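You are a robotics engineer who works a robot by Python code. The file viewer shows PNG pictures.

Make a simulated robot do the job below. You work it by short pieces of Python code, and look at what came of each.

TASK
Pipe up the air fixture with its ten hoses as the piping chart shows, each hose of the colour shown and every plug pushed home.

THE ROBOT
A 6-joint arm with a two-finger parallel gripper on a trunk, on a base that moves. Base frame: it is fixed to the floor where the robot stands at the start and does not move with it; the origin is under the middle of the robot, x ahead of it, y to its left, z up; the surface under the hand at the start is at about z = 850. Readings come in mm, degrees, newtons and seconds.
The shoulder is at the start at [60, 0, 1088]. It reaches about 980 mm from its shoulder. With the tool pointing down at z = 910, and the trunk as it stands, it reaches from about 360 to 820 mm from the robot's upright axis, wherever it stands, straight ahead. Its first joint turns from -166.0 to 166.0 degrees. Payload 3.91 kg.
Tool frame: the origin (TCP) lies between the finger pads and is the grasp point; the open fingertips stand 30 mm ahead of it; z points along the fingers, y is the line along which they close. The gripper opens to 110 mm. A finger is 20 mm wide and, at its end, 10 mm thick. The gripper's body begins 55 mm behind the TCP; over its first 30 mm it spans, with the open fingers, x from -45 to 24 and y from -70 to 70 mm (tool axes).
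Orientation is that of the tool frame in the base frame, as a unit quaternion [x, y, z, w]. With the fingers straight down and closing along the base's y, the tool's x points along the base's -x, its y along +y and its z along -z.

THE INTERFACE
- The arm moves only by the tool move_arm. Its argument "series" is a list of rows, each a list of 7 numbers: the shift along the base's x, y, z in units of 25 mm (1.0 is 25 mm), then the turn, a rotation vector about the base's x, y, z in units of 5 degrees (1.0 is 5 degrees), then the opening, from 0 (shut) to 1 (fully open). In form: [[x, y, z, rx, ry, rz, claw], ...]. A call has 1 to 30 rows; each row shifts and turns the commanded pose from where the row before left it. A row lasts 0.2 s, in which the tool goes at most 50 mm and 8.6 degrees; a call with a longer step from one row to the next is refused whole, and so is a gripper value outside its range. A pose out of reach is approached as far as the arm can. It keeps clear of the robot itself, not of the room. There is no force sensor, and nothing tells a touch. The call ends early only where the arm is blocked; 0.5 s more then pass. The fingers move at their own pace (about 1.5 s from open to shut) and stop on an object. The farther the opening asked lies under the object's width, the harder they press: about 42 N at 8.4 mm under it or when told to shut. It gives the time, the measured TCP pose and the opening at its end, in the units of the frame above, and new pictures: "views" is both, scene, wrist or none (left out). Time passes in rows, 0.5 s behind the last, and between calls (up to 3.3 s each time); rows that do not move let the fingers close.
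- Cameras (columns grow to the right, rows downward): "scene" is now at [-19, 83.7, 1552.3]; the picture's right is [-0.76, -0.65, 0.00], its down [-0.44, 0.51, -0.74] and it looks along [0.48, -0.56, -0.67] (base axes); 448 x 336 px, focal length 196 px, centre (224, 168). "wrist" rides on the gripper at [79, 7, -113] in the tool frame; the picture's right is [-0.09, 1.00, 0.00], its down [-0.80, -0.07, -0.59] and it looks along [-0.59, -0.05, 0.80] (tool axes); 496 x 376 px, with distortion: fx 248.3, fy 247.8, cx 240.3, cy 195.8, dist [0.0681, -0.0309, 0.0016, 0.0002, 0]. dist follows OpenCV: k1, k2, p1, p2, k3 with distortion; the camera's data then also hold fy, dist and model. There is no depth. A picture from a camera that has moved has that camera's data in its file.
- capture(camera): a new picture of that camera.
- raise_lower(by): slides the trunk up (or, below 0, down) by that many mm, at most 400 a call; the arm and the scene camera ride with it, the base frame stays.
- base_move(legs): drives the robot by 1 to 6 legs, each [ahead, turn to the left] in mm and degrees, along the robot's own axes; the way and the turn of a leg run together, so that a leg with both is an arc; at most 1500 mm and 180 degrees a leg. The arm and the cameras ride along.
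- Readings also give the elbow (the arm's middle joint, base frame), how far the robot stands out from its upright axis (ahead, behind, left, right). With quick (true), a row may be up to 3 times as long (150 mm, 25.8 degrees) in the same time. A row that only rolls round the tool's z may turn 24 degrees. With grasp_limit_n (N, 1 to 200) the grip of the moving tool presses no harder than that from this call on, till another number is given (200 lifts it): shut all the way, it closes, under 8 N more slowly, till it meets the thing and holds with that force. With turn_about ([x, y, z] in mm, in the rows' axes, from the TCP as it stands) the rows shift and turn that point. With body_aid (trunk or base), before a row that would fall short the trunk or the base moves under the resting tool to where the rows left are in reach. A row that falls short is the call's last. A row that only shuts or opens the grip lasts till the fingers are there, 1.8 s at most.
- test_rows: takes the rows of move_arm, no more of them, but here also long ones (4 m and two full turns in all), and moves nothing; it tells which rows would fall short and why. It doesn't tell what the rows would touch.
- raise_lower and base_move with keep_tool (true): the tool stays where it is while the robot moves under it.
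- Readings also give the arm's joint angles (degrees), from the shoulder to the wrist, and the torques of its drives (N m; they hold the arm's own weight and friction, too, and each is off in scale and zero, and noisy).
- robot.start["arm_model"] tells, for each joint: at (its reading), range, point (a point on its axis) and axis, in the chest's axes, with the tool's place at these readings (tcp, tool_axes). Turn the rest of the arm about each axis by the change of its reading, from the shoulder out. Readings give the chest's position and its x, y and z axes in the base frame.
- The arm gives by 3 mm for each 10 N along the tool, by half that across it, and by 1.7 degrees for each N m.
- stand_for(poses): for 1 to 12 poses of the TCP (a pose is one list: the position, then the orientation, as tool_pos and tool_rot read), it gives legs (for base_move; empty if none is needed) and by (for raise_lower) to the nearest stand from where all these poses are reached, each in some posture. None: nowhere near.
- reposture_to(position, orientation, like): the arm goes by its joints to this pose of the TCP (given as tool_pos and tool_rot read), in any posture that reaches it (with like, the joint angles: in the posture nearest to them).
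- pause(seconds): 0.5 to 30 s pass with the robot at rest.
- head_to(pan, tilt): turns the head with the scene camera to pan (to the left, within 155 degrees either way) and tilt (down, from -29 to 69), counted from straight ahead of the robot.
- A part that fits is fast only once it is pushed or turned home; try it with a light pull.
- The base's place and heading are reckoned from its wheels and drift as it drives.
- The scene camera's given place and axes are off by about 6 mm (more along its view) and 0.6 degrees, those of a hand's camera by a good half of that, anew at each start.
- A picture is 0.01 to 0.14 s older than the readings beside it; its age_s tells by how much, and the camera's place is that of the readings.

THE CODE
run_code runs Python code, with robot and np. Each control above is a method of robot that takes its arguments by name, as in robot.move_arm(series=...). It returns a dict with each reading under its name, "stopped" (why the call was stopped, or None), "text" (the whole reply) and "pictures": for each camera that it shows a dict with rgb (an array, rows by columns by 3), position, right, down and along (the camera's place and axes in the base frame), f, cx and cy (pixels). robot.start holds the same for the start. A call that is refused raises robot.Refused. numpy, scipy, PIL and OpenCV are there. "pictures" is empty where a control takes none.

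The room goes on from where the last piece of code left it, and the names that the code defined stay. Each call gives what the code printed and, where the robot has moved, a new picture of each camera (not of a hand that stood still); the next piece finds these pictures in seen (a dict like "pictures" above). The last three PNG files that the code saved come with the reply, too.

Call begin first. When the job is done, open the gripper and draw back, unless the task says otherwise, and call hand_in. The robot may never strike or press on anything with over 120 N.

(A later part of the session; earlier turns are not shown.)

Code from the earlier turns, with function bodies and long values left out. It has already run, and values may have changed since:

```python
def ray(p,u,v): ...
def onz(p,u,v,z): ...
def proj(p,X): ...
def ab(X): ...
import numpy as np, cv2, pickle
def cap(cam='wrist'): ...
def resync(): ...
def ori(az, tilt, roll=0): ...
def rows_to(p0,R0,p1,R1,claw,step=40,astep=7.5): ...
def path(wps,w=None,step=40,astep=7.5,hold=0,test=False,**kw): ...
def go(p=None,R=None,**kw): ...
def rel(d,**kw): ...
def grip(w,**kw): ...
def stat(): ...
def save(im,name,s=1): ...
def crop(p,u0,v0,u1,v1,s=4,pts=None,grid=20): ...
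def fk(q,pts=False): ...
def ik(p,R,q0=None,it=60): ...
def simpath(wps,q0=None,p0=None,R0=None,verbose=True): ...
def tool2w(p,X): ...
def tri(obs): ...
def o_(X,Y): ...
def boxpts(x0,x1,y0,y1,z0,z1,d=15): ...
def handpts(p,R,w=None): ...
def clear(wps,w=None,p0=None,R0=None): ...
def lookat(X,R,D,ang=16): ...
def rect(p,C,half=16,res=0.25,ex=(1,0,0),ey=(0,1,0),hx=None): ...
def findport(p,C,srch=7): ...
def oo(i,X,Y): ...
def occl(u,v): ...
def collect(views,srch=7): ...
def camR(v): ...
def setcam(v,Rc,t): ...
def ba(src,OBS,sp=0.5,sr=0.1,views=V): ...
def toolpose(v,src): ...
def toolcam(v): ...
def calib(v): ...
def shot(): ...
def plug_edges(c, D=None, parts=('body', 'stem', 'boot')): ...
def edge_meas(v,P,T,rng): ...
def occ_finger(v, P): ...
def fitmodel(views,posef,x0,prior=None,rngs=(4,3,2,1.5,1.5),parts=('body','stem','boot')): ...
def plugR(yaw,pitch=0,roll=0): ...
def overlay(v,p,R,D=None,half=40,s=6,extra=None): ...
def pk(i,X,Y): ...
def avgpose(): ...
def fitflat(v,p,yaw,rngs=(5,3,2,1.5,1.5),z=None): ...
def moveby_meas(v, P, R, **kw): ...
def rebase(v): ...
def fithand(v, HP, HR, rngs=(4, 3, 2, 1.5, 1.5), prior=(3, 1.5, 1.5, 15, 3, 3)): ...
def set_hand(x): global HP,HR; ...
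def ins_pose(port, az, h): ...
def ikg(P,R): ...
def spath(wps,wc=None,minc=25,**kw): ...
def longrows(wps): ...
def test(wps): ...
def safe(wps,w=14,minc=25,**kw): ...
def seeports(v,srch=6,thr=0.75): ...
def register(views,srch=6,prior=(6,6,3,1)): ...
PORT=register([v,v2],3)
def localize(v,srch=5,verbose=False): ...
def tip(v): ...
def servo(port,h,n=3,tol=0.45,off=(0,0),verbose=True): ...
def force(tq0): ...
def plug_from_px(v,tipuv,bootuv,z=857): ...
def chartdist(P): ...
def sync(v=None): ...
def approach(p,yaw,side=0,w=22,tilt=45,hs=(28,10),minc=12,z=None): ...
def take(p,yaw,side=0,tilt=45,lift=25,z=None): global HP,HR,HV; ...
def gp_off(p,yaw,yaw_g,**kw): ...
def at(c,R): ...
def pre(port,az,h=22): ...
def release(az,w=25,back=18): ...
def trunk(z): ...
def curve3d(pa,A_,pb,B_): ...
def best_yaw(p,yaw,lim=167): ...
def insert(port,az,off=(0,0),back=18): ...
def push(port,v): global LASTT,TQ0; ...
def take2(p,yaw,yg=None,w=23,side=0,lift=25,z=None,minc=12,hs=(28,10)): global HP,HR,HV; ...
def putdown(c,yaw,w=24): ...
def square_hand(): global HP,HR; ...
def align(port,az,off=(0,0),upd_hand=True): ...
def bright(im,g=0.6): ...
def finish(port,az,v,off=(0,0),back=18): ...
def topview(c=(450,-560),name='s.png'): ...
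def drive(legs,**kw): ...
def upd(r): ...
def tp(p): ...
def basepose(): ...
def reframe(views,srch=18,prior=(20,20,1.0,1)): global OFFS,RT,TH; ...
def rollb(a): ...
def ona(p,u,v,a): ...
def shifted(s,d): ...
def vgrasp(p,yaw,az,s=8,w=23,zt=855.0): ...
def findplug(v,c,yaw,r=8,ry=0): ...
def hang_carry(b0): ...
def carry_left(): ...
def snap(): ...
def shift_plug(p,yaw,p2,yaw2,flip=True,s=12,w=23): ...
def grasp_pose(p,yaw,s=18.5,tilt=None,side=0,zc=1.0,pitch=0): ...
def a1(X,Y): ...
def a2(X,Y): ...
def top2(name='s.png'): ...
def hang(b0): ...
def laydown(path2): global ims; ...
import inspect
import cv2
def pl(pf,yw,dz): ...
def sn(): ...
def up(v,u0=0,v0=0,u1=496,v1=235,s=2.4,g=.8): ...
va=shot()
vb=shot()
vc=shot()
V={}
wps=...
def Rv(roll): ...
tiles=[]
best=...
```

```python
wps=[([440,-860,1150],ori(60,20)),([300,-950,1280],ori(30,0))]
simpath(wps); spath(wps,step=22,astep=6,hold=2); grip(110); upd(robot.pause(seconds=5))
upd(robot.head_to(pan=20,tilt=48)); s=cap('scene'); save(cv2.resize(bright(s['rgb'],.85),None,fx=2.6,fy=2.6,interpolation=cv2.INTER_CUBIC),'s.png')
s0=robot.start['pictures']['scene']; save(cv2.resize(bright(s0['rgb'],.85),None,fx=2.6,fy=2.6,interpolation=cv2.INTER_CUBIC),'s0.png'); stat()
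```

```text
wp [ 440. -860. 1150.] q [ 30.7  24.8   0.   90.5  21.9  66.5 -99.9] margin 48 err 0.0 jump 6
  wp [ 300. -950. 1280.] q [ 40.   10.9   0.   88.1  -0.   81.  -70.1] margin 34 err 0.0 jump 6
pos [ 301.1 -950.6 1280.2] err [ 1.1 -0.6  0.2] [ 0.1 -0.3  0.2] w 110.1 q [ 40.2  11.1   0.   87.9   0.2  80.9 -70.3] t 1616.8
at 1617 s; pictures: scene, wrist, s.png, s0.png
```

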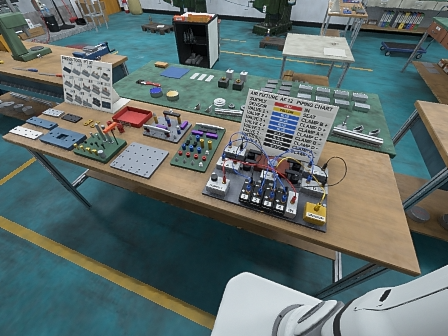

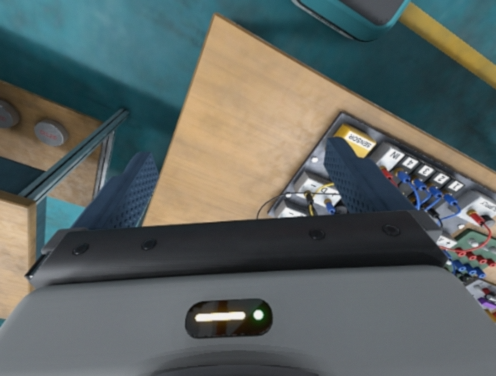

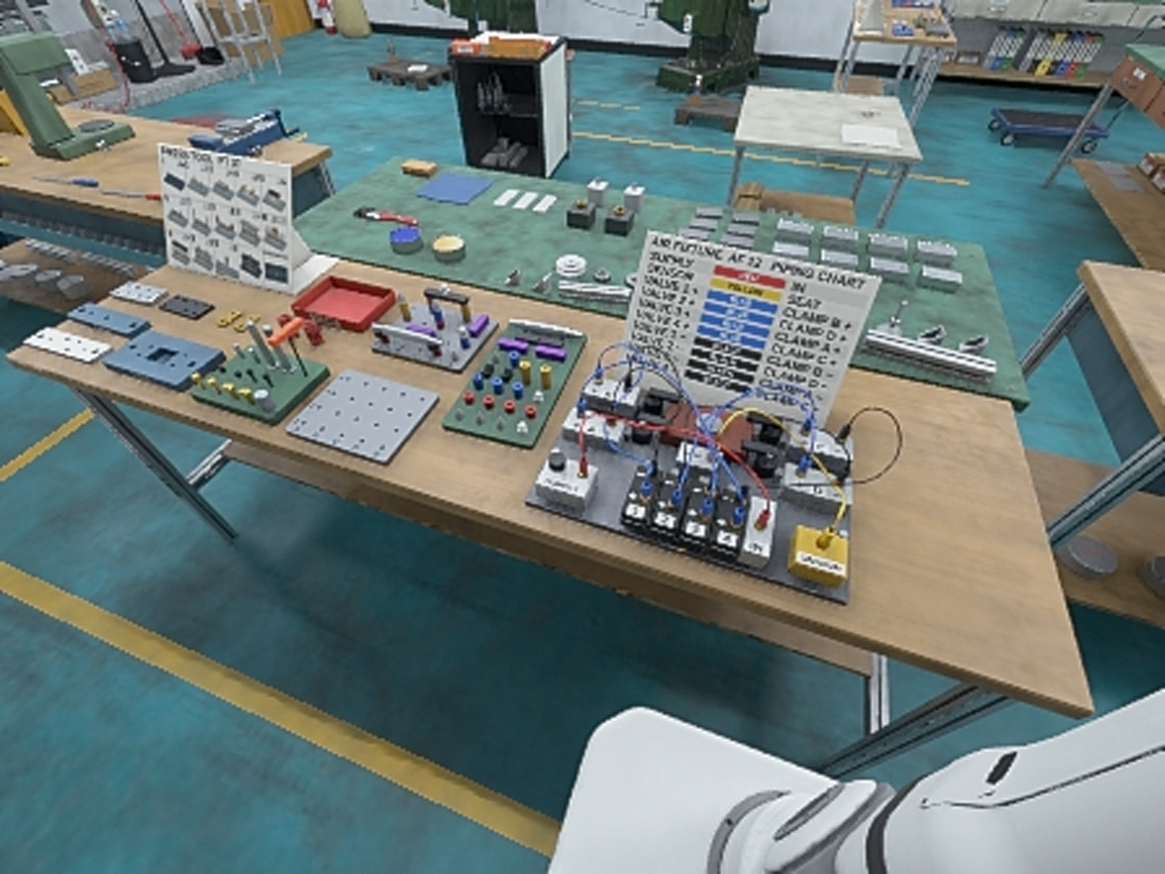

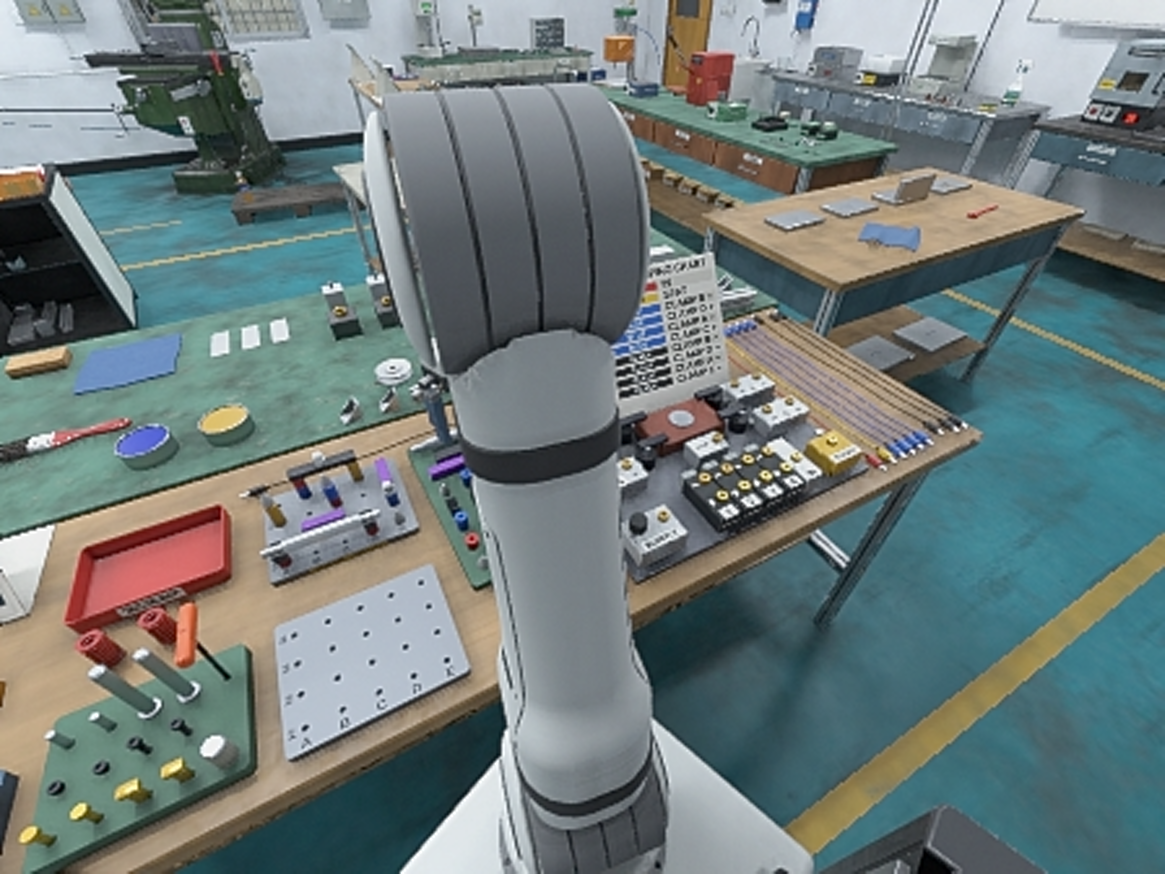

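Request:
hand_in()

```text
Handed in.
```

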